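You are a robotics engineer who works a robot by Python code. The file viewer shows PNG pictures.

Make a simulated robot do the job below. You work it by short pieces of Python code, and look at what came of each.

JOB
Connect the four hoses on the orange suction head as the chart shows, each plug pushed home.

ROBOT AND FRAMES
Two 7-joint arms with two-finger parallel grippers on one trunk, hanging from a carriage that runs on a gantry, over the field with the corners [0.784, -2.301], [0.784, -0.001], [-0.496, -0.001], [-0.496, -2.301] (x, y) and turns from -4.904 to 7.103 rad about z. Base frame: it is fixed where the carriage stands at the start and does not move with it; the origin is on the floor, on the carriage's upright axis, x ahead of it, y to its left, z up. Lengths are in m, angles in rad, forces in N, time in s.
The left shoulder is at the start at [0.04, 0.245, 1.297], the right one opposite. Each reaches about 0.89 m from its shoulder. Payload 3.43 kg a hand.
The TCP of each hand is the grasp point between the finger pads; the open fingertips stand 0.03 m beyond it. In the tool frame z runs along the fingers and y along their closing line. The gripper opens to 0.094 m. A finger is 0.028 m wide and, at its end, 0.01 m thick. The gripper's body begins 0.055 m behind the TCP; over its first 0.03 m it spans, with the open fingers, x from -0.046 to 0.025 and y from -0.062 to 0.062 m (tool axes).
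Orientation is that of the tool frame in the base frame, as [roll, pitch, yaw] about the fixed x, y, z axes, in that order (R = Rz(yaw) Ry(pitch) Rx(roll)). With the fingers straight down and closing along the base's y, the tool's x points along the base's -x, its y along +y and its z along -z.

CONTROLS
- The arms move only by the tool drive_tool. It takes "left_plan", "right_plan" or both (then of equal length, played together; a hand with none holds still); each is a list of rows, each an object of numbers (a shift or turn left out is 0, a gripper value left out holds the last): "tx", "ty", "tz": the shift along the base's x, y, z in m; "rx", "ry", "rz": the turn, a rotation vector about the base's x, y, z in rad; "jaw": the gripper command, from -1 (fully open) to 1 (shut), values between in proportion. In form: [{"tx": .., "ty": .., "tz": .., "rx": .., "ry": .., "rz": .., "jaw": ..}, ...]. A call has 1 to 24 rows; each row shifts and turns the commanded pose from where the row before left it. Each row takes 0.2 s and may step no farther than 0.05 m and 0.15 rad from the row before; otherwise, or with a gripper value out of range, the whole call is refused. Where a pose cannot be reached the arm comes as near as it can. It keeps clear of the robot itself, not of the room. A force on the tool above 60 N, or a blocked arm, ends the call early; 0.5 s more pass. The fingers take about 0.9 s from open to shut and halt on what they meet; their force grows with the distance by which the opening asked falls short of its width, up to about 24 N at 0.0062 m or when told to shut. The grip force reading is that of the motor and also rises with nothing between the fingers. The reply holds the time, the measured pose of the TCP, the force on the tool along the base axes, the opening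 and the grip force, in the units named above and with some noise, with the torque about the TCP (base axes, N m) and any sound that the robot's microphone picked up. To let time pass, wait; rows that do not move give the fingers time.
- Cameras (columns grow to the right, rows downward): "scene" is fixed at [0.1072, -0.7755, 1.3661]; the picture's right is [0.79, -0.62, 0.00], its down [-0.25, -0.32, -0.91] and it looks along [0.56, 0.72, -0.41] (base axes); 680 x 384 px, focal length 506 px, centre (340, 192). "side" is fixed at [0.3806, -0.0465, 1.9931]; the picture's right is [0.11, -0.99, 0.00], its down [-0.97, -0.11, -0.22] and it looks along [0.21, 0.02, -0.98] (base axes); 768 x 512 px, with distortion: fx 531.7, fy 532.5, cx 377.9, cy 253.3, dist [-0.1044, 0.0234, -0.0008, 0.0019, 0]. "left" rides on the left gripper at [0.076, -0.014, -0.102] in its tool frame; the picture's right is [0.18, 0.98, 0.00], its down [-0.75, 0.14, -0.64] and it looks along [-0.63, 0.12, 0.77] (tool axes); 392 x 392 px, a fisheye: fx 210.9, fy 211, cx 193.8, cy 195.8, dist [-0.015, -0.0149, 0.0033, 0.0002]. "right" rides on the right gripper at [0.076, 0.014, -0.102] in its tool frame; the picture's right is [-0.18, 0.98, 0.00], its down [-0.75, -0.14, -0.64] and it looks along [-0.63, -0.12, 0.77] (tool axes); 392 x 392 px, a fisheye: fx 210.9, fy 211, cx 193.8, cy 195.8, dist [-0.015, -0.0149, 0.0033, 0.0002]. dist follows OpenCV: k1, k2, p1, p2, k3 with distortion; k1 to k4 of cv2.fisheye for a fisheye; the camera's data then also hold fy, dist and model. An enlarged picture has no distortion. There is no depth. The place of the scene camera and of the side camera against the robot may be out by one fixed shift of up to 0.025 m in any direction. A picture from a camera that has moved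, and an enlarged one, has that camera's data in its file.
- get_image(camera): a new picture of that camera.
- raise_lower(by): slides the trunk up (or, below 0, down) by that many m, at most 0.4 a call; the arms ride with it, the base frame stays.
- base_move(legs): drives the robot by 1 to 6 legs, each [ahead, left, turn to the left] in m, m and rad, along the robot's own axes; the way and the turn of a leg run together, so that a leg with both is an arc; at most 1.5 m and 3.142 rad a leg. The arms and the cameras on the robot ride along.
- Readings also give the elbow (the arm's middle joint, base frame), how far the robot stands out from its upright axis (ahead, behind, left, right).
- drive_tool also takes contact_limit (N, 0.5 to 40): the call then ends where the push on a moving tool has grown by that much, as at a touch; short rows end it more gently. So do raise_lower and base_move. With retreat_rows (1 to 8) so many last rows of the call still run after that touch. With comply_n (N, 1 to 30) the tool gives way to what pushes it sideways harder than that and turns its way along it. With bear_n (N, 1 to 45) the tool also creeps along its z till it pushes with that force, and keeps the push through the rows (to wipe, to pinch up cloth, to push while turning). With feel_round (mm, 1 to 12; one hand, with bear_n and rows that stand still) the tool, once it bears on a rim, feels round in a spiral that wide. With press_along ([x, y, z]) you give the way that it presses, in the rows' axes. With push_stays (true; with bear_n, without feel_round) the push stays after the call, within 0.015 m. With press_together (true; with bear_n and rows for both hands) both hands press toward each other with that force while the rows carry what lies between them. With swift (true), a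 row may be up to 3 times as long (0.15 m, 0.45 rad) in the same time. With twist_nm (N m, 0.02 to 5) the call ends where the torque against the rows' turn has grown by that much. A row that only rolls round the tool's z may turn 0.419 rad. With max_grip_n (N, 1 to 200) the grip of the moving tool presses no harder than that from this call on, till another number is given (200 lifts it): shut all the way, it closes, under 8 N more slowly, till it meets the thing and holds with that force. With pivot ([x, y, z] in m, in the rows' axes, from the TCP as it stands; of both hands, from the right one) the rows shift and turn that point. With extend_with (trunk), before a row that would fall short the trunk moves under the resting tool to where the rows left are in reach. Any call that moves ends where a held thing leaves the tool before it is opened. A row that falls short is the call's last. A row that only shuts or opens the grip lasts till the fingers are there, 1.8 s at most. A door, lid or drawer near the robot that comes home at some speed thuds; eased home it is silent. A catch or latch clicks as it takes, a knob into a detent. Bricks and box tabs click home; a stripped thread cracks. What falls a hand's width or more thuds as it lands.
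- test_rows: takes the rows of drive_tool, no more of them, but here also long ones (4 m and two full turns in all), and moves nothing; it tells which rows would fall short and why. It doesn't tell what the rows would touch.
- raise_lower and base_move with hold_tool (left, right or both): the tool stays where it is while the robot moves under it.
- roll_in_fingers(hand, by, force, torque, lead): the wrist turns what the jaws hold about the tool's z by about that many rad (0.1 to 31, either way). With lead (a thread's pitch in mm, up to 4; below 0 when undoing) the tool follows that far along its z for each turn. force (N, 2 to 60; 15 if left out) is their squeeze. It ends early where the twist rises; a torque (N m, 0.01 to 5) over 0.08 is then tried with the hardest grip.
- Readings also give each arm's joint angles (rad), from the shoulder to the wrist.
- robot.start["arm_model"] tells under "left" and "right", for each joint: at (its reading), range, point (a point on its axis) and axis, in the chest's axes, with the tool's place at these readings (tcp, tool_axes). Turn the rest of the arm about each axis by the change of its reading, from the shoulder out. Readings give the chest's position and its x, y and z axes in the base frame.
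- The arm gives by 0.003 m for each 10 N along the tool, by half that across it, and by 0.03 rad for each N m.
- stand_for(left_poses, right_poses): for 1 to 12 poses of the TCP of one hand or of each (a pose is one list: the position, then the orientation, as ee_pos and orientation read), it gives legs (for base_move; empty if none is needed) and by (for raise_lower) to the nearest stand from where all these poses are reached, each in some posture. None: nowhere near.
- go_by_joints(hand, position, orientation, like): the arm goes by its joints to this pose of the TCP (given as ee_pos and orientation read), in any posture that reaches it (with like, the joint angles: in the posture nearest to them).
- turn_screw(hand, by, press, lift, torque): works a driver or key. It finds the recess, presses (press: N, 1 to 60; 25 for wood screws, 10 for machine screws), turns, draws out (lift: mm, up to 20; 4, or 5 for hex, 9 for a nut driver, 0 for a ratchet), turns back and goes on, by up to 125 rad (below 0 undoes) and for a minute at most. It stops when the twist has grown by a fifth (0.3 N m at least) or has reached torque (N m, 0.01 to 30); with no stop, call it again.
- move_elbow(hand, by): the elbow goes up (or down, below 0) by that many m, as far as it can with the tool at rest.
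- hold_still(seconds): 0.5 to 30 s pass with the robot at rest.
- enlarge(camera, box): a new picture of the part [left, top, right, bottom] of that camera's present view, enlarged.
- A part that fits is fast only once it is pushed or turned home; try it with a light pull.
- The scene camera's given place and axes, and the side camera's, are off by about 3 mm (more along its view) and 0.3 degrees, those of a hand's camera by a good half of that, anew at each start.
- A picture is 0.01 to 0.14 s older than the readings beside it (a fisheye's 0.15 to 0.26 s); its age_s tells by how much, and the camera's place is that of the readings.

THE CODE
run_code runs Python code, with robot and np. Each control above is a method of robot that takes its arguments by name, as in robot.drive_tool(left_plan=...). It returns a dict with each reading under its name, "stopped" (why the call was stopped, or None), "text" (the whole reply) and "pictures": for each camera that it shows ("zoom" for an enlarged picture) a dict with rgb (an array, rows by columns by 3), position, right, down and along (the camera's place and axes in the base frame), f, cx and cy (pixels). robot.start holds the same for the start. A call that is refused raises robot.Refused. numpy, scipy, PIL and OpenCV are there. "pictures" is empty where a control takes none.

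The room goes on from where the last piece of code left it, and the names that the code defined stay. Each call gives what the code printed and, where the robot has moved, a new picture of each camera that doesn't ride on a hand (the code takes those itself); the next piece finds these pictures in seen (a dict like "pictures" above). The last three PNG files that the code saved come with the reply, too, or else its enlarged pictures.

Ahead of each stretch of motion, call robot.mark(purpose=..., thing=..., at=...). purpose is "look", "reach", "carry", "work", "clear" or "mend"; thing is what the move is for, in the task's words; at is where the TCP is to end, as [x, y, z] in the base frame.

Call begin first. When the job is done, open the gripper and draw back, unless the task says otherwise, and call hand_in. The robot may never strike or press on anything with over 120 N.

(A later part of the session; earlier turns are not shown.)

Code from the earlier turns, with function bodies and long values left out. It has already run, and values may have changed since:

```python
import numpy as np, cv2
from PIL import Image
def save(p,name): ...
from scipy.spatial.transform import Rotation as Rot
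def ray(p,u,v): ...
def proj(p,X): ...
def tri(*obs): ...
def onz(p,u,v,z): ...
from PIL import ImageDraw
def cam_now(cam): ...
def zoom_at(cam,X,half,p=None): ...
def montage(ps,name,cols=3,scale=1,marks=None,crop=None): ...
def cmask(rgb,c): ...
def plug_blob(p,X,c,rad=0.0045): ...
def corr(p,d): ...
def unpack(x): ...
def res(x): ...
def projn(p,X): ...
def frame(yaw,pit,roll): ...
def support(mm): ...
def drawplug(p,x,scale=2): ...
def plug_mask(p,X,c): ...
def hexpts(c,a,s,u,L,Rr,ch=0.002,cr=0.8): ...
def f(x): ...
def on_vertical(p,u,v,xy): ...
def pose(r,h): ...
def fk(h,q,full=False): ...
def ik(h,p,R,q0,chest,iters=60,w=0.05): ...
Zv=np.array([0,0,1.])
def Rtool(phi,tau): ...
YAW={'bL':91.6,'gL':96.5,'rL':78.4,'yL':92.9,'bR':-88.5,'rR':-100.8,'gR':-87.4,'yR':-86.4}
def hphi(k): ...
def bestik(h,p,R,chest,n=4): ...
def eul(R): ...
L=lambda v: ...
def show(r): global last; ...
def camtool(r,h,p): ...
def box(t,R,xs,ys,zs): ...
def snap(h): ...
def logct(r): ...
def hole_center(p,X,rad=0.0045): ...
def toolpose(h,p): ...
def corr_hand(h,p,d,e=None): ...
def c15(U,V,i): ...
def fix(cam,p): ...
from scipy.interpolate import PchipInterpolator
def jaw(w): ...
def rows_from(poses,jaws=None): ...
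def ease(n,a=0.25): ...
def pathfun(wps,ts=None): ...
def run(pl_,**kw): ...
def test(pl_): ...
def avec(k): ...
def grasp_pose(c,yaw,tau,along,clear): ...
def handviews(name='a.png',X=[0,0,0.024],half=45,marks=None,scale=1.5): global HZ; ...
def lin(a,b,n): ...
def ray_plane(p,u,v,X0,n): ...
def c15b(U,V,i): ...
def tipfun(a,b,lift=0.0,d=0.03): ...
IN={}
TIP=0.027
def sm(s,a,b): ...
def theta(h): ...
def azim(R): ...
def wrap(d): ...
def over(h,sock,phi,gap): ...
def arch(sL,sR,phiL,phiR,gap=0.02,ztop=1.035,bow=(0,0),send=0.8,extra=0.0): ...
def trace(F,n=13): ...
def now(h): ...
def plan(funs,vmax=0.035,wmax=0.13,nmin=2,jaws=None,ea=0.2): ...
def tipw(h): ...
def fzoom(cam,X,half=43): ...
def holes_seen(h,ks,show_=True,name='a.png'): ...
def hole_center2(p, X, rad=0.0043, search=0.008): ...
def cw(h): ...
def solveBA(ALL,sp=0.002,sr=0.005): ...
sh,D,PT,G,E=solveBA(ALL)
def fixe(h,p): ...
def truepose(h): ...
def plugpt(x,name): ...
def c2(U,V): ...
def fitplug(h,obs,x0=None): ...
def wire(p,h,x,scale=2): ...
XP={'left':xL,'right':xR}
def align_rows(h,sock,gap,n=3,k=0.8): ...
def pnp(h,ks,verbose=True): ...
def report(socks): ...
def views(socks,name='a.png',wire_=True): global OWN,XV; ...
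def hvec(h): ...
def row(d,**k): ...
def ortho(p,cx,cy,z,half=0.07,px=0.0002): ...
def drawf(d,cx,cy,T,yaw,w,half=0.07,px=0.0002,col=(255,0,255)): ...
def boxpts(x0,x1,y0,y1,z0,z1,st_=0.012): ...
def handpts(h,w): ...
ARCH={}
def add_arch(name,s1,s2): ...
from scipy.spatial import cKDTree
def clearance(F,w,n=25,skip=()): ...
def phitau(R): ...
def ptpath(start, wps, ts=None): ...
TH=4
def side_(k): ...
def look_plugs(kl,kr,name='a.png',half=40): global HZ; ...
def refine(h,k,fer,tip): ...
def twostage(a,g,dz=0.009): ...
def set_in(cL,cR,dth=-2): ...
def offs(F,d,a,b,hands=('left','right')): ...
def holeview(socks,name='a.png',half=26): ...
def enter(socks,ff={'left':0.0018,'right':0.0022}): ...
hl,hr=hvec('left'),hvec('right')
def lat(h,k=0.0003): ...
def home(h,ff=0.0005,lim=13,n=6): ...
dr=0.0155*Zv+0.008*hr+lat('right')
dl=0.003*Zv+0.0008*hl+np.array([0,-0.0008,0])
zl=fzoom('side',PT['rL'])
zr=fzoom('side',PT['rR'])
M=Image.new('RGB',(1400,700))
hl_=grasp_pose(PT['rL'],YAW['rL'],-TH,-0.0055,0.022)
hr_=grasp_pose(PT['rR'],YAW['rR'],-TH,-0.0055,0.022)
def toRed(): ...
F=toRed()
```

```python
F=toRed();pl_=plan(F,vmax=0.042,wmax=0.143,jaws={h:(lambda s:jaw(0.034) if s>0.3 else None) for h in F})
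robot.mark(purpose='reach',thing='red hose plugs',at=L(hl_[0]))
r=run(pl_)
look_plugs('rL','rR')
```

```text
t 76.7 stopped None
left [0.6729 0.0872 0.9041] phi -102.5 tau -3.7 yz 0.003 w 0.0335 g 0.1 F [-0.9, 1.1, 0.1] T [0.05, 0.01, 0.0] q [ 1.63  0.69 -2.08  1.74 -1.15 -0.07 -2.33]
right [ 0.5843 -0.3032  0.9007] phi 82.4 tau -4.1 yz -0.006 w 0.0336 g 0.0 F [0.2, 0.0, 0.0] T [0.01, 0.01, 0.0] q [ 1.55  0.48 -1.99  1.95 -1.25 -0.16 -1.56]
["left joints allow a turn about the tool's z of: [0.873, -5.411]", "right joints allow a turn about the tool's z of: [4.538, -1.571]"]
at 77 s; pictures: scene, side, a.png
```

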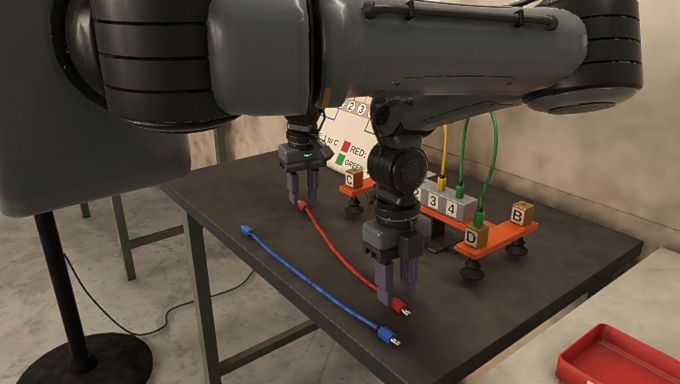

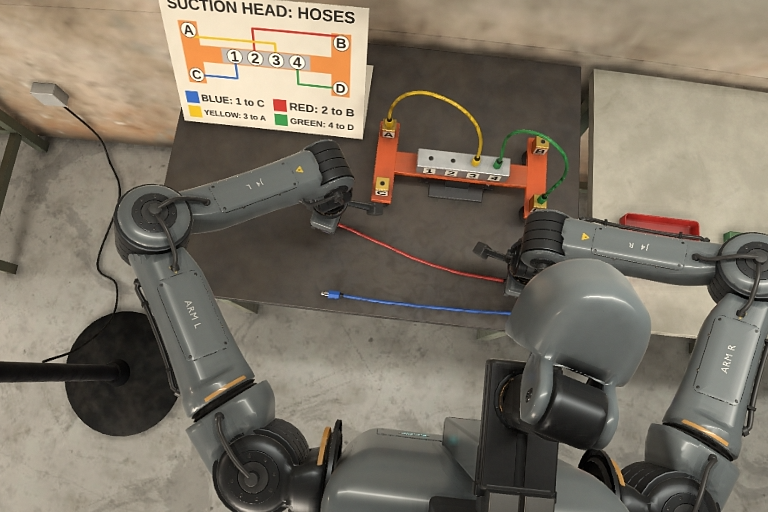

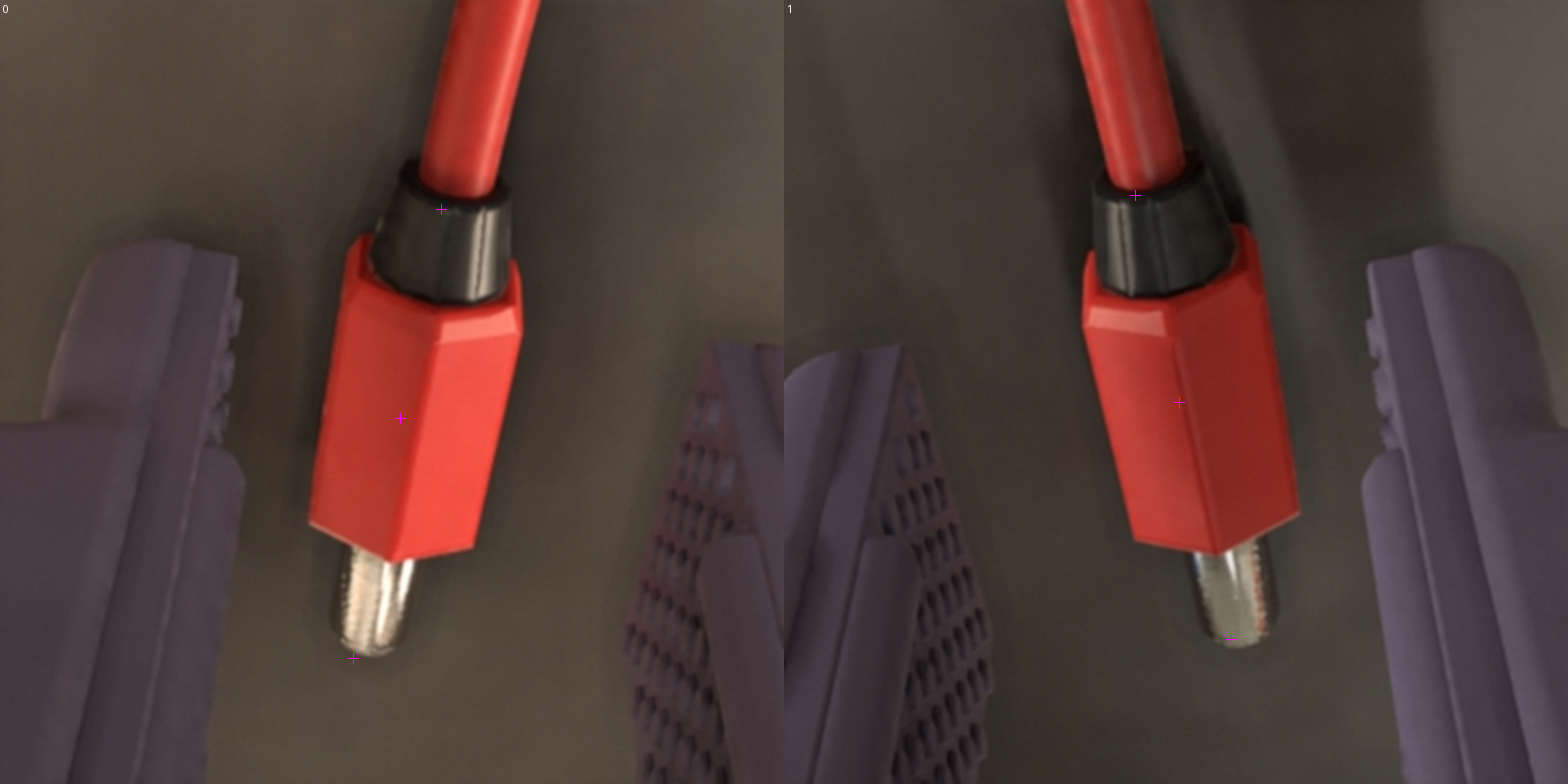

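```python
def seatview(ks,name,cam='scene'):
    ims=[]
    for k in ks:
        p=fzoom(cam,PT[k]+[0,0,0.012],32 if cam=='scene' else 43);c=projn(p,PT[k]+[0,0,0.012])[0]
        im=Image.fromarray(p['rgb'].astype(np.uint8)).resize((p['rgb'].shape[1]*2,p['rgb'].shape[0]*2),Image.BICUBIC);d=ImageDraw.Draw(im)
        for l in(0,0.0315):
            q=(projn(p,PT[k]+[0,0,l])[0]+.5)*2-.5;d.line([q[0]-5,q[1],q[0]+5,q[1]],fill=(255,0,255))
        ims.append({'rgb':np.array(im.crop((int(2*c[0]-196),int(2*c[1]-196),int(2*c[0]+196),int(2*c[1]+196))))})
    montage(ims,name,cols=4)
seatview('34D','b.png')
cL,yL_=refine('left','rL',(458,181),(371,632));cR,yR_=refine('right','rR',(1146,174),(1240,621))
a,b=now('left'),now('right')
l1=grasp_pose(cL,yL_,-TH,-0.0058,-0.001);r1=grasp_pose(cR,yR_,-TH,-0.0063,-0.001)
r=run({'left':twostage(a,l1),'right':twostage(b,r1)},contact_limit=3)
print(now('left')[0]-l1[0],now('right')[0]-r1[0])
if max(now('left')[0][2],now('right')[0][2])<0.8826:
    r=run({'left':[{'jaw':1.0}],'right':[{'jaw':1.0}]})
handviews(half=45,scale=2,marks=[cL,cR])
```

```text
rL [0.6741 0.0931 0.8577] [-0.0016 -0.0027  0.    ] 78.0 0.0456
rR [ 0.5852 -0.3072  0.8577] [0.0014 0.0016 0.    ] -97.6 0.046
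t 79.0 stopped stopped in row 8 (right hand): the force on the tool changed by as much as was asked; the commanded pose now lies on the row's line, as far along as the tool got
left [0.6731 0.0856 0.8812] phi -101.9 tau -3.5 yz 0.005 w 0.0335 g 0.0 F [-0.8, -0.3, -0.2] T [0.02, 0.0, 0.05] q [ 1.59  0.67 -2.09  1.7  -1.11 -0.09 -2.34]
right [ 0.5878 -0.299   0.8813] phi 82.5 tau -4.4 yz 0.002 w 0.0336 g 0.2 F [-0.2, -0.1, 0.5] T [-0.03, -0.02, -0.03] q [ 1.51  0.45 -2.    1.9  -1.23 -0.2  -1.58]
["left joints allow a turn about the tool's z of: [0.873, -5.411]", "right joints allow a turn about the tool's z of: [4.538, -1.571]", "stopped in row 8 (right hand): the force on the tool changed by as much as was asked; the commanded pose now lies on the row's line, as far along as the tool got"]
[0.0003 0.0006 0.0018] [ 0.0006 -0.      0.0023]
t 79.8 stopped None
left [0.6731 0.0856 0.8812] phi -102.0 tau -3.5 yz 0.005 w 0.0156 g 24.1 F [0.1, -0.4, -0.1] T [-0.02, 0.0, -0.02] q [ 1.59  0.67 -2.09  1.7  -1.11 -0.09 -2.34]
right [ 0.5877 -0.299   0.8813] phi 82.5 tau -4.4 yz 0.002 w 0.0157 g 23.9 F [-0.2, -0.1, 1.1] T [0.02, 0.0, 0.01] q [ 1.51  0.45 -2.    1.9  -1.23 -0.2  -1.58]
["left joints allow a turn about the tool's z of: [0.873, -5.411]", "right joints allow a turn about the tool's z of: [4.538, -1.571]"]
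at 80 s; pictures: scene, side, b.png, a.png
```

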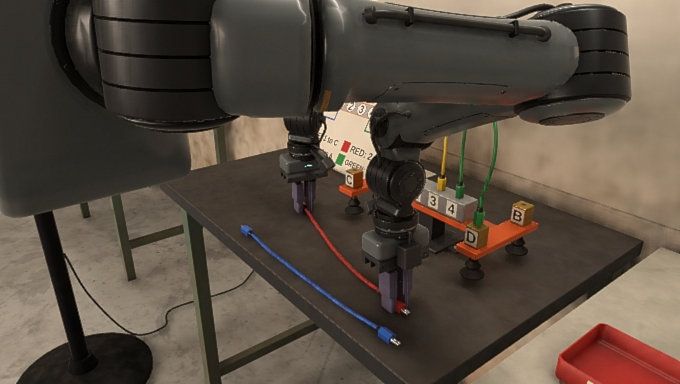

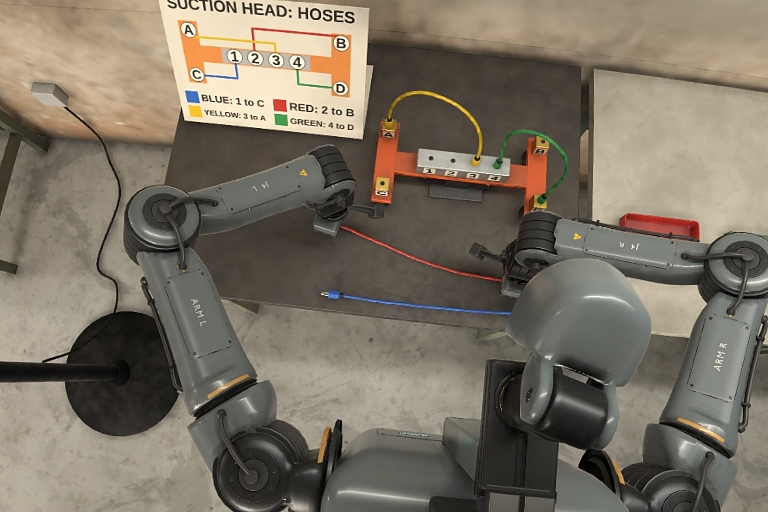

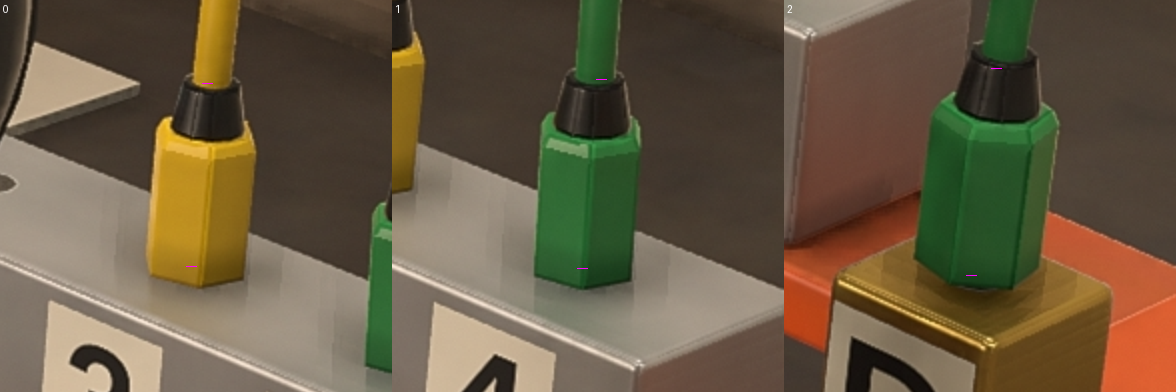

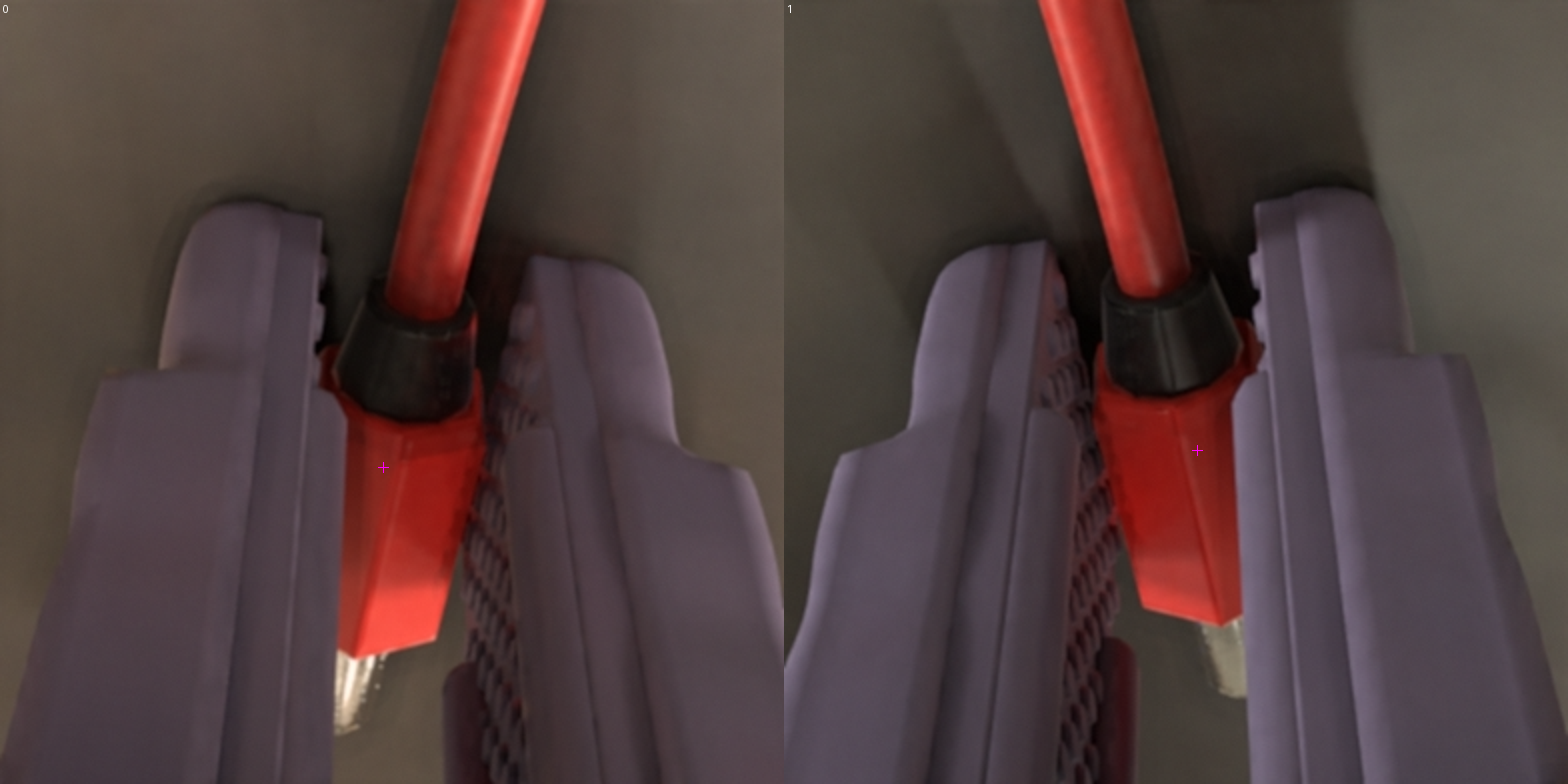

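```python
s1=fix('side',robot.enlarge(camera='side',box=[360,70,600,230])['pictures']['zoom']);s2=fix('scene',robot.enlarge(camera='scene',box=[340,70,600,260])['pictures']['zoom'])
montage([s1,s2],'a.png',marks=list(ARCH['yellow'][::4])+list(ARCH['green'][::4]))
set_in(cL,cR,dth=-0.5)
```

```text
{'left': {'c': array([-0.0058,  0.    ,  0.0242]), 'a': array([-0.9986,  0.    ,  0.0532])}, 'right': {'c': array([-0.0066,  0.    ,  0.0248]), 'a': array([-0.9977,  0.    ,  0.067 ])}}
at 80 s; pictures: a.png
```

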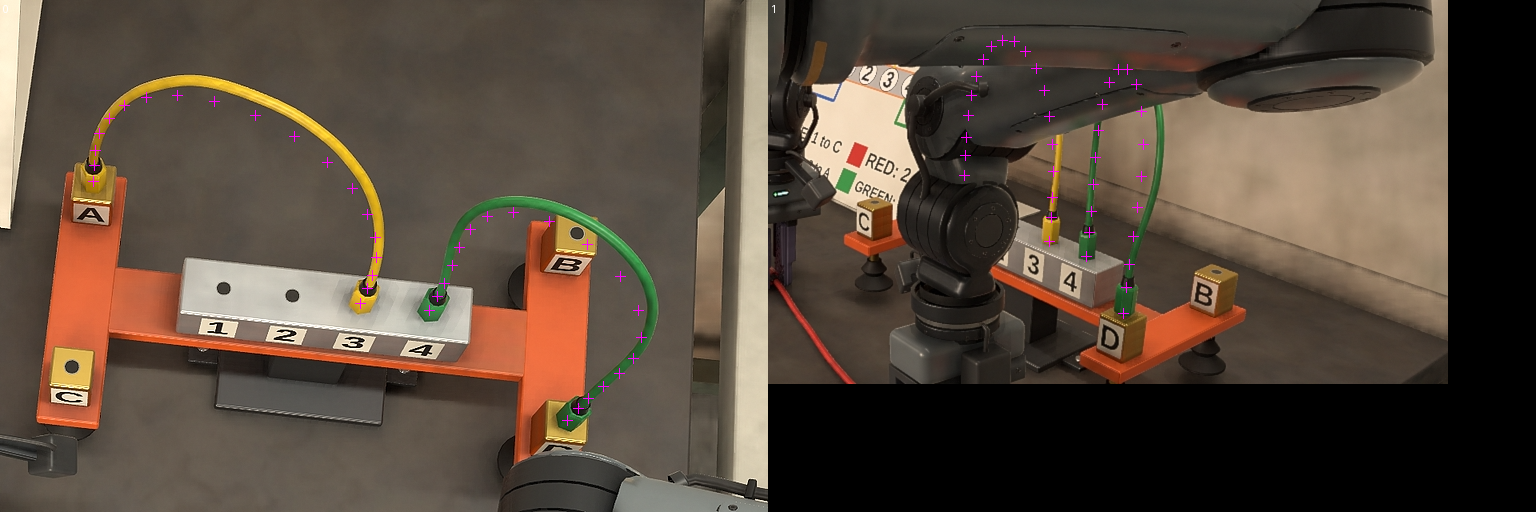

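```python
def arch_wp(ts,WL,WR,AL,phiL,phiR,rollspan=(0.2,0.85)):
    S={'left':now('left'),'right':now('right')};C0={h:S[h][0]+S[h][1]@IN[h]['c'] for h in S}
    g={'left':PchipInterpolator(ts,np.array([C0['left']]+WL)),'right':PchipInterpolator(ts,np.array([C0['right']]+WR))};ga=PchipInterpolator(ts,[0]+AL)
    def pdir(s): d=g['left'](s)-g['right'](s);return np.degrees(np.arctan2(d[1],d[0]))
    phi1={'left':phiL,'right':phiR}
    def mk(h):
        inpl=lambda p:(p-180 if h=='left' else p)
        e0=wrap(azim(S[h][1])-inpl(pdir(0)));roll=wrap(phi1[h]-inpl(pdir(1)))
        def base(s):
            return g[h](s),Rtool(inpl(pdir(s))+e0*(1-sm(s,0.05,0.5)),float(ga(s))-theta(h))@Rot.from_rotvec(-IN[h]['a']*np.radians(roll)*sm(s,*rollspan)).as_matrix()
        dR=Rot.from_matrix(S[h][1]@base(0)[1].T).as_rotvec()
        def f(s):
            s=float(np.clip(s,0,1));c,R=base(s);R=Rot.from_rotvec(dR*(1-sm(s,0,0.3))).as_matrix()@R
            return c-R@IN[h]['c'],R
        return f
    return {h:mk(h) for h in S}
from scipy.optimize import brentq
def hose_model(F,s):
    E_={}
    for h in F:
        t,R=F[h](s);a=R@IN[h]['a'];E_[h]=(t+R@IN[h]['c']-0.02*a,a)
    a,b=E_['left'][0],E_['right'][0];d=np.linalg.norm(b-a);al=np.arcsin(np.clip(-(E_['left'][1][2]+E_['right'][1][2])/2,-1,1));Lh=0.376
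    def shape(k):
        u=np.linspace(0,1,61);th=al*(1-2*u)+k*np.sin(2*np.pi*u);thm=(th[1:]+th[:-1])/2
        return np.r_[0,np.cumsum(np.cos(thm))]*Lh/60,np.r_[0,np.cumsum(np.sin(thm))]*Lh/60
    ks=np.linspace(-0.8,1.5,116);ch=np.array([shape(k)[0][-1] for k in ks]);i0=ch.argmax();k=ks[i0+np.abs(ch[i0:]-d).argmin()]
    u,v=shape(k);return a+np.outer(u/u[-1],b-a)+np.outer(v,Zv),d,ch.max()
zf=PT['2'][2]+TIP+0.010
ts=[0,0.1,0.3,0.5,0.68,0.86,1]
WL=[[0.673,0.088,0.905],[0.675,0.035,1.0],[0.70,-0.085,1.06],[0.745,-0.14,1.065],[0.775,-0.148,1.02],[*PT['2'][:2],zf]]
WR=[[0.587,-0.310,0.905],[0.605,-0.335,1.0],[0.675,-0.392,1.06],[0.795,-0.402,1.068],[0.864,-0.35,1.035],[*PT['B'][:2],zf]]
F=arch_wp(ts,WL,WR,[4,40,78,90,90,90],-14,68,rollspan=(0.25,0.9))
clearance(F,0.016,n=41)
for s in np.linspace(0,1,21):
    P,d,dm=hose_model(F,s);print(round(s,2),'chord %.3f max %.3f'%(d,dm),{k:round(float(cKDTree(A).query(P)[0].min()),3) for k,A in ARCH.items()},'top',P[:,2].max().round(3),[np.round(phitau(F[h](s)[1])) for h in F])
trace(F,9);pl_=plan(F,vmax=0.042,wmax=0.143);test(pl_)
```

```text
{'l:man': (0.028, 1.0), 'l:table': (0.001, 0.0), 'l:yellow': (0.02, 0.98), 'r:B': (0.029, 1.0), 'r:table': (0.001, 0.0)}
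0.0 chord 0.370 max 0.376 {'yellow': 0.204, 'green': 0.187} top 0.888 [array([-102.,   -4.]), array([82., -4.])]
0.05 chord 0.369 max 0.376 {'yellow': 0.196, 'green': 0.175} top 0.914 [array([-102.,   -2.]), array([83., -3.])]
0.1 chord 0.367 max 0.376 {'yellow': 0.19, 'green': 0.164} top 0.943 [array([-102.,    1.]), array([82., -0.])]
0.15 chord 0.364 max 0.375 {'yellow': 0.186, 'green': 0.154} top 0.976 [array([-102.,    6.]), array([82.,  6.])]
0.2 chord 0.358 max 0.373 {'yellow': 0.182, 'green': 0.147} top 1.015 [array([-101.,   16.]), array([82., 15.])]
0.25 chord 0.352 max 0.369 {'yellow': 0.177, 'green': 0.14} top 1.048 [array([-101.,   27.]), array([82., 26.])]
0.3 chord 0.346 max 0.364 {'yellow': 0.172, 'green': 0.131} top 1.076 [array([-100.,   37.]), array([81., 36.])]
0.35 chord 0.337 max 0.358 {'yellow': 0.164, 'green': 0.117} top 1.103 [array([-97.,  47.]), array([79., 46.])]
0.4 chord 0.326 max 0.349 {'yellow': 0.153, 'green': 0.1} top 1.13 [array([-92.,  58.]), array([77., 57.])]
0.45 chord 0.313 max 0.341 {'yellow': 0.14, 'green': 0.084} top 1.152 [array([-85.,  68.]), array([74., 67.])]
0.5 chord 0.300 max 0.334 {'yellow': 0.128, 'green': 0.07} top 1.166 [array([-76.,  76.]), array([72., 75.])]
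0.55 chord 0.286 max 0.328 {'yellow': 0.113, 'green': 0.055} top 1.178 [array([-66.,  80.]), array([71., 79.])]
0.6 chord 0.275 max 0.323 {'yellow': 0.096, 'green': 0.042} top 1.185 [array([-55.,  84.]), array([70., 83.])]
0.65 chord 0.268 max 0.319 {'yellow': 0.08, 'green': 0.041} top 1.19 [array([-44.,  87.]), array([71., 86.])]
0.7 chord 0.265 max 0.319 {'yellow': 0.069, 'green': 0.042} top 1.19 [array([-34.,  87.]), array([70., 86.])]
0.75 chord 0.254 max 0.319 {'yellow': 0.058, 'green': 0.045} top 1.188 [array([-25.,  87.]), array([71., 86.])]
0.8 chord 0.238 max 0.319 {'yellow': 0.047, 'green': 0.047} top 1.183 [array([-16.,  87.]), array([72., 86.])]
0.85 chord 0.224 max 0.319 {'yellow': 0.037, 'green': 0.049} top 1.177 [array([-11.,  87.]), array([73., 86.])]
0.9 chord 0.212 max 0.319 {'yellow': 0.027, 'green': 0.049} top 1.171 [array([-10.,  87.]), array([72., 86.])]
0.95 chord 0.202 max 0.319 {'yellow': 0.016, 'green': 0.05} top 1.164 [array([-12.,  87.]), array([70., 86.])]
1.0 chord 0.194 max 0.319 {'yellow': 0.006, 'green': 0.05} top 1.155 [array([-14.,  87.]), array([68., 86.])]
left 0.0 [0.674 0.093 0.858] a [0.21 0.98 0.01] wr [0.67 0.07 1.07] [ 1.55  0.69 -2.04  1.69 -1.14 -0.11 -2.36] 0.0 0.32 [0.52 0.27 1.28]
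left 0.12 [0.673 0.085 0.917] a [ 0.2   0.97 -0.1 ] wr [0.67 0.09 1.13] [ 1.65  0.78 -1.98  1.78 -1.18  0.02 -2.36] 0.0 0.28 [0.5  0.3  1.31]
left 0.25 [0.674 0.053 0.979] a [ 0.17  0.85 -0.5 ] wr [0.69 0.14 1.17] [ 1.66  0.95 -1.86  1.76 -1.07  0.38 -2.47] 0.0 0.4 [0.46 0.34 1.31]
left 0.38 [ 0.681 -0.007  1.029] a [ 0.09  0.56 -0.83] wr [0.69 0.16 1.16] [ 1.47  1.07 -1.68  1.8  -0.74  0.59 -2.34] 0.0 0.66 [0.43 0.36 1.28]
left 0.5 [ 0.7   -0.085  1.06 ] a [ 0.02  0.21 -0.98] wr [0.65 0.11 1.12] [ 1.14  1.09 -1.51  1.94 -0.18  0.38 -2.09] 0.0 0.57 [0.41 0.36 1.22]
left 0.62 [ 0.732 -0.13   1.064] a [-0.    0.03 -1.  ] wr [0.59 0.03 1.09] [ 0.89  0.95 -1.48  2.06  0.27 -0.18 -2.14] 0.0 0.45 [0.42 0.34 1.16]
left 0.75 [ 0.757 -0.144  1.053] a [-0.  0. -1.] wr [ 0.56 -0.06  1.07] [ 0.77  0.67 -1.52  2.02  0.78 -0.61 -2.5 ] 0.0 0.5 [0.44 0.26 1.09]
left 0.88 [ 0.778 -0.148  1.017] a [-0.  0. -1.] wr [ 0.57 -0.11  1.03] [ 0.7   0.43 -1.55  1.8   1.14 -0.68 -2.74] 0.0 0.27 [0.45 0.19 1.05]
left 1.0 [ 0.804 -0.15   0.997] a [-0.  0. -1.] wr [ 0.6  -0.1   1.01] [ 0.77  0.46 -1.59  1.7   0.99 -0.64 -2.51] 0.0 0.48 [0.46 0.2  1.07]
right 0.0 [ 0.586 -0.307  0.858] a [-0.13 -0.99  0.01] wr [ 0.59 -0.28  1.07] [ 1.53  0.44 -2.02  1.9  -1.21 -0.19 -1.57] 0.0 0.25 [ 0.56 -0.53  1.27]
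right 0.12 [ 0.588 -0.311  0.917] a [-0.13 -0.99 -0.1 ] wr [ 0.59 -0.31  1.13] [ 1.64  0.59 -1.96  2.05 -1.19 -0.11 -1.58] 0.0 0.27 [ 0.54 -0.58  1.31]
right 0.25 [ 0.598 -0.327  0.979] a [-0.13 -0.86 -0.5 ] wr [ 0.59 -0.41  1.18] [ 1.59  1.04 -1.79  2.19 -0.97  0.02 -1.87] 0.0 0.32 [ 0.44 -0.69  1.3 ]
right 0.38 [ 0.623 -0.357  1.028] a [-0.08 -0.56 -0.83] wr [ 0.58 -0.52  1.17] [ 1.41  1.37 -1.67  2.15 -0.6   0.32 -2.12] 0.0 0.36 [ 0.34 -0.74  1.28]
right 0.5 [ 0.675 -0.392  1.06 ] a [-0.02 -0.21 -0.98] wr [ 0.61 -0.59  1.12] [ 1.2   1.42 -1.62  1.96 -0.13  0.62 -2.1 ] 0.0 0.56 [ 0.32 -0.74  1.27]
right 0.62 [ 0.761 -0.401  1.067] a [ 0.   -0.03 -1.  ] wr [ 0.69 -0.6   1.09] [ 1.12  1.2  -1.55  1.62  0.08  0.81 -1.94] 0.0 0.9 [ 0.38 -0.72  1.23]
right 0.75 [ 0.83  -0.387  1.061] a [-0.  0. -1.] wr [ 0.76 -0.59  1.08] [ 1.13  0.99 -1.52  1.33  0.07  0.89 -1.9 ] 0.0 1.04 [ 0.43 -0.68  1.21]
right 0.88 [ 0.865 -0.347  1.032] a [-0.  0. -1.] wr [ 0.8  -0.55  1.05] [ 1.13  0.8  -1.54  1.12  0.08  0.94 -1.91] 0.0 1.02 [ 0.47 -0.63  1.19]
right 1.0 [ 0.869 -0.332  0.997] a [-0.  0. -1.] wr [ 0.79 -0.53  1.02] [ 1.06  0.76 -1.53  1.11  0.14  0.84 -1.93] 0.0 1.03 [ 0.47 -0.62  1.17]
26 every row is in reach
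at 80 s; pictures: scene, side
```

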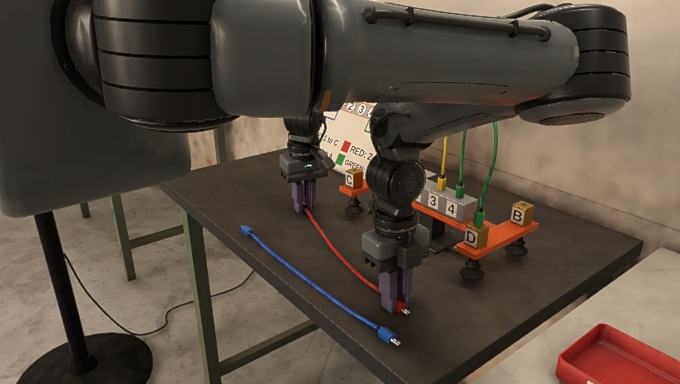

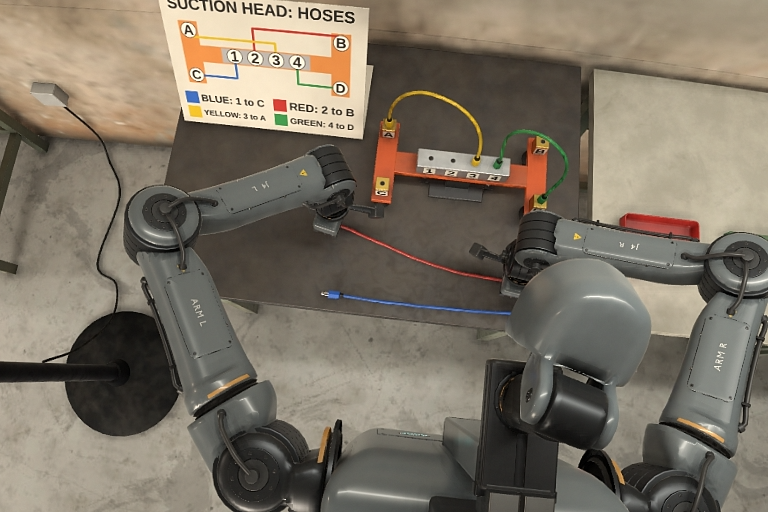

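```python
WL=[[0.673,0.088,0.905],[0.675,0.03,1.0],[0.70,-0.10,1.06],[0.745,-0.143,1.063],[0.777,-0.149,1.02],[*PT['2'][:2],zf]]
F=arch_wp(ts,WL,WR,[4,40,78,90,90,90],-18,66,rollspan=(0.25,0.97))
clearance(F,0.016,n=41)
pl_=plan(F,vmax=0.044,wmax=0.146,ea=0.16);test(pl_)
robot.mark(purpose='carry',thing='red hose to sockets 2 and B',at=L(F['left'](1)[0]))
r=run(pl_)
for h in XP: XP[h]=np.r_[IN[h]['c'],np.radians(theta(h)),0,np.radians(30)]
EC={'left':np.array([-0.002,0.001,-0.003,0,0,0]),'right':np.array([0,-0.003,-0.001,0,0,0])}
for i in range(2): pnp('left','1BC');pnp('right','12C')
report({'left':'2','right':'B'});views({'left':'2','right':'B'})
holeview({'left':'2','right':'B'},'c.png')
montage([fixe(h,cam_now(h)) for h in('left','right')],'b.png',scale=2,marks=[PT[k] for k in 'AC1234BD'])
```

```text
{'l:man': (0.028, 1.0), 'l:table': (0.001, 0.0), 'l:yellow': (0.02, 0.98), 'r:B': (0.029, 1.0), 'r:table': (0.001, 0.0)}
24 every row is in reach
t 85.1 stopped None
left [ 0.7812 -0.143   1.0051] phi -18.0 tau 86.2 yz 0.008 w 0.0156 g 23.8 F [0.1, 0.1, -0.4] T [-0.02, 0.02, 0.0] q [ 0.72  0.51 -1.5   1.74  0.84 -0.58 -2.48]
right [ 0.8592 -0.354   1.0043] phi 65.9 tau 86.5 yz -0.003 w 0.0157 g 24.3 F [0.6, -0.1, 0.0] T [0.0, 0.0, 0.0] q [ 1.09  0.77 -1.64  1.14  0.28  0.78 -1.83]
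["left joints allow a turn about the tool's z of: [1.047, -5.061]", "right joints allow a turn about the tool's z of: [6.109, -1.92]"]
left ['1', 'C'] corr [-0.0026  0.0013 -0.0042 -0.0009 -0.      0.0021] res [-0.1 -0.1  0.3  0.5]
right [] corr [ 0.    -0.003 -0.001  0.     0.     0.   ] res []
left ['1', 'C'] corr [-0.0027  0.0013 -0.0043 -0.001  -0.0006  0.0019] res [-0.1 -0.2  0.3  0.5]
right [] corr [ 0.    -0.003 -0.001  0.     0.     0.   ] res []
left tip-socket [-0.0014 -0.0003  0.0091] axis [-0.0135 -0.003  -0.9999]
right tip-socket [-0.0011 -0.      0.0079] axis [-0.0017  0.005  -1.    ]
at 85 s; pictures: scene, side, a.png, c.png, b.png
```

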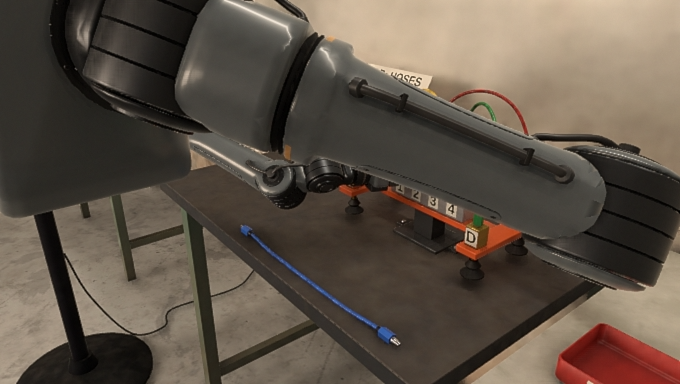

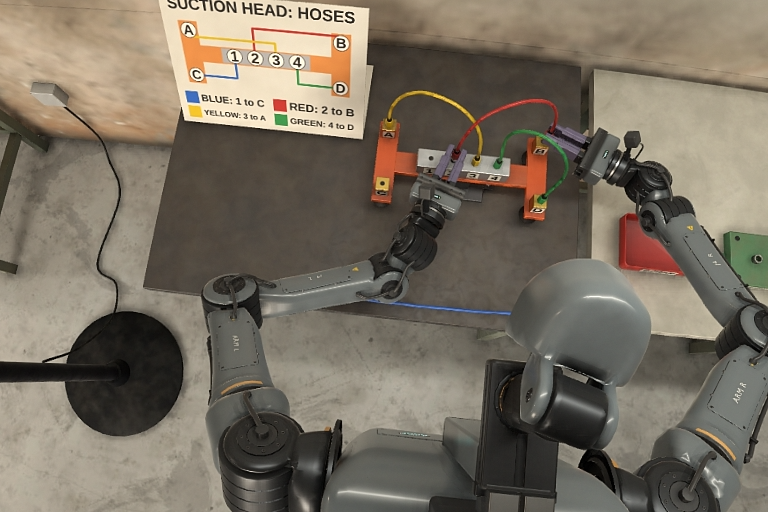

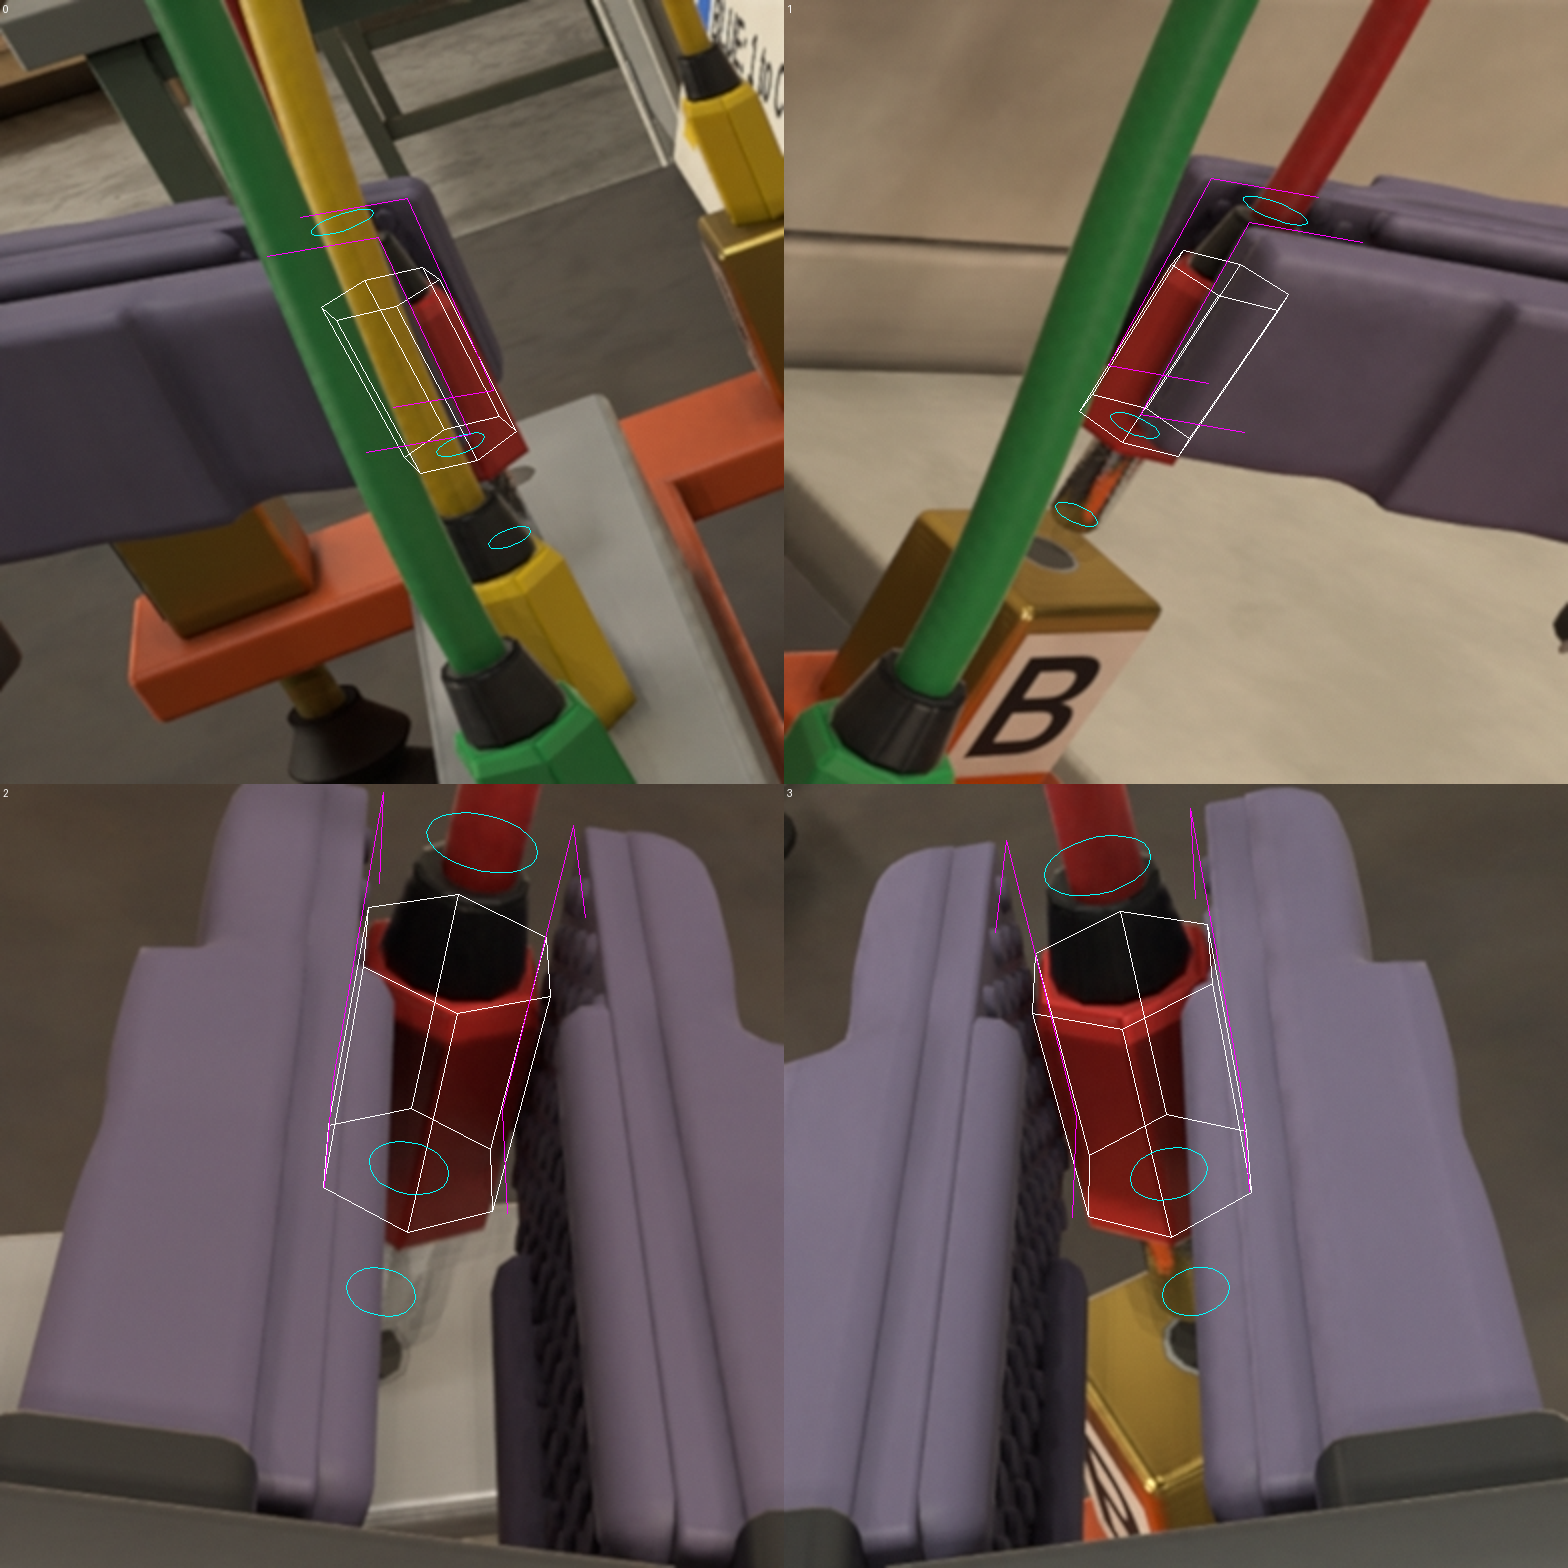

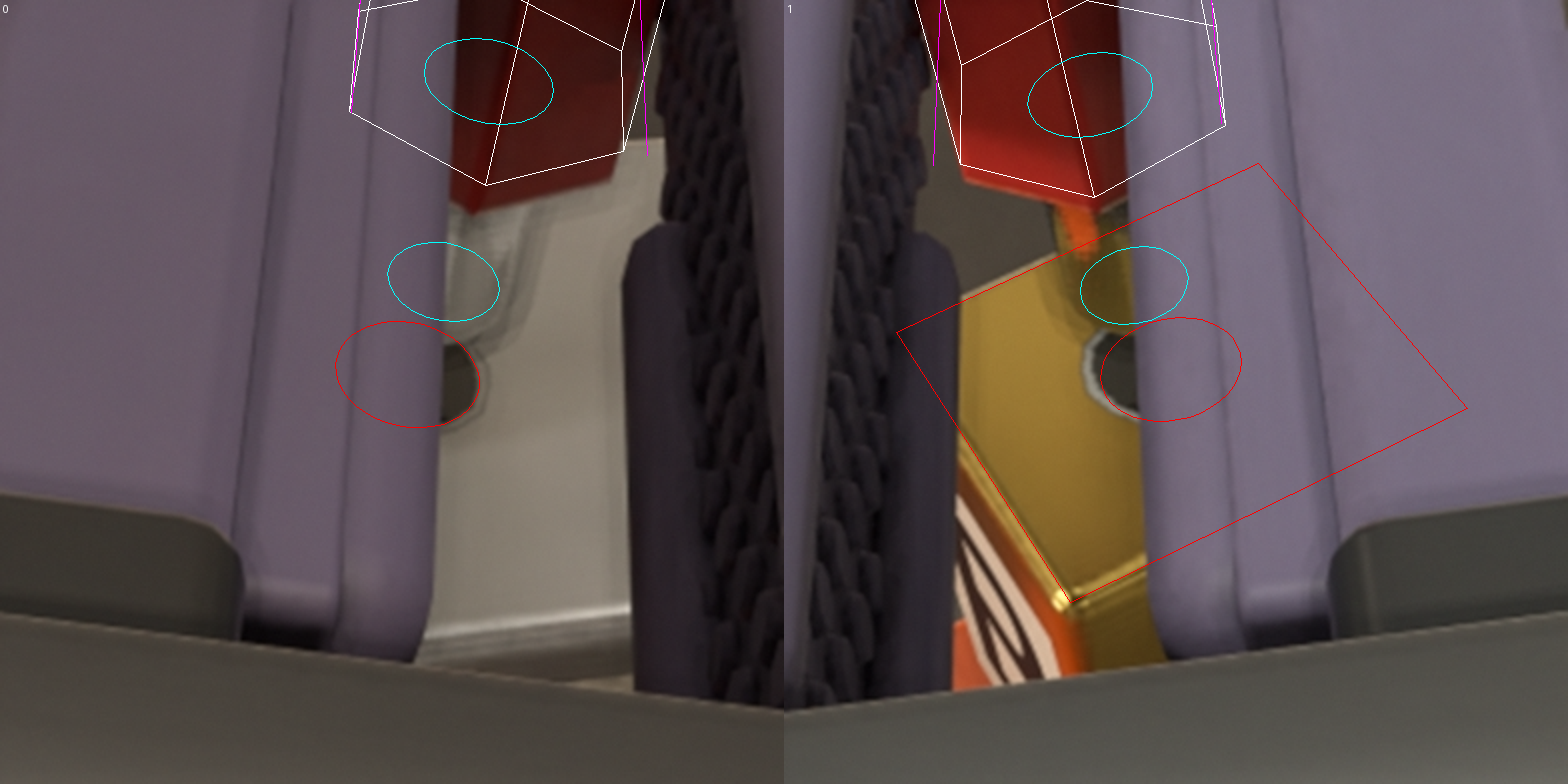

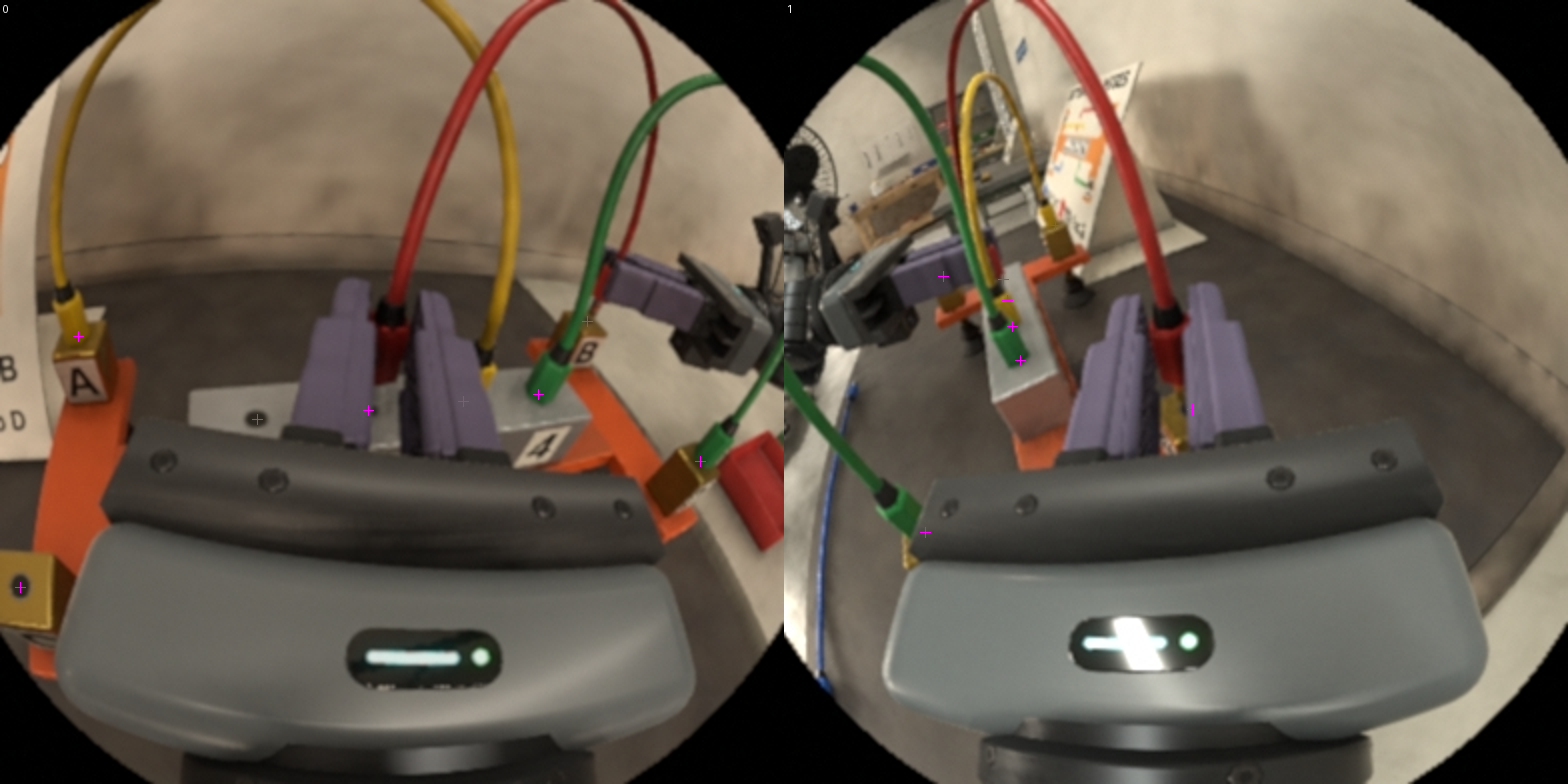

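```python
XP['left'][:3]+=0.0025*IN['left']['a']+[0,0,0.0004];XP['right'][:3]+=0.0013*IN['right']['a']
XP['left'][3]+=np.radians(0.5)
report({'left':'2','right':'B'})
rl,tl=align_rows('left','2',0.0015,n=2,k=0.5);rr_,tr=align_rows('right','B',0.0015,n=2,k=0.5)
robot.mark(purpose='work',thing='red plugs into sockets 2 and B',at=L(tl-[0,0,0.016]))
r=run({'left':rl,'right':rr_},contact_limit=4)
pnp('left','1C');report({'left':'2','right':'B'});holeview({'left':'2','right':'B'},'a.png')
montage([zoom_at('left',PT['B']+[0,0,0.004],14),zoom_at('right',PT['2']+[0,0,0.004],14)],'b.png',scale=2)
```

```text
left tip-socket [-0.0008 -0.0005  0.0066] axis [-0.0052 -0.0056 -1.    ]
right tip-socket [-0.0011 -0.      0.0066] axis [-0.0017  0.005  -1.    ]
t 85.9 stopped None
left [ 0.7818 -0.1413  0.9989] phi -17.8 tau 86.8 yz 0.003 w 0.0156 g 23.8 F [0.3, 1.1, -0.3] T [-0.01, 0.02, -0.01] q [ 0.71  0.5  -1.5   1.72  0.86 -0.55 -2.48]
right [ 0.8591 -0.3527  1.0004] phi 66.0 tau 86.5 yz -0.003 w 0.0157 g 23.6 F [0.7, 0.0, 0.0] T [-0.04, 0.02, 0.0] q [ 1.09  0.76 -1.64  1.13  0.28  0.79 -1.83]
["left joints allow a turn about the tool's z of: [1.047, -5.061]", "right joints allow a turn about the tool's z of: [6.109, -1.92]"]
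left ['1', 'C'] corr [-0.0034 -0.0005 -0.0022 -0.0011 -0.0006  0.0005] res [ 0.  -0.1  0.1  0.3]
left tip-socket [-0.0003 -0.0002  0.0016] axis [ 0.0076 -0.0049 -1.    ]
right tip-socket [-0.0014 -0.0008  0.0015] axis [-0.0018  0.0056 -1.    ]
at 86 s; pictures: scene, side, a.png, b.png
```

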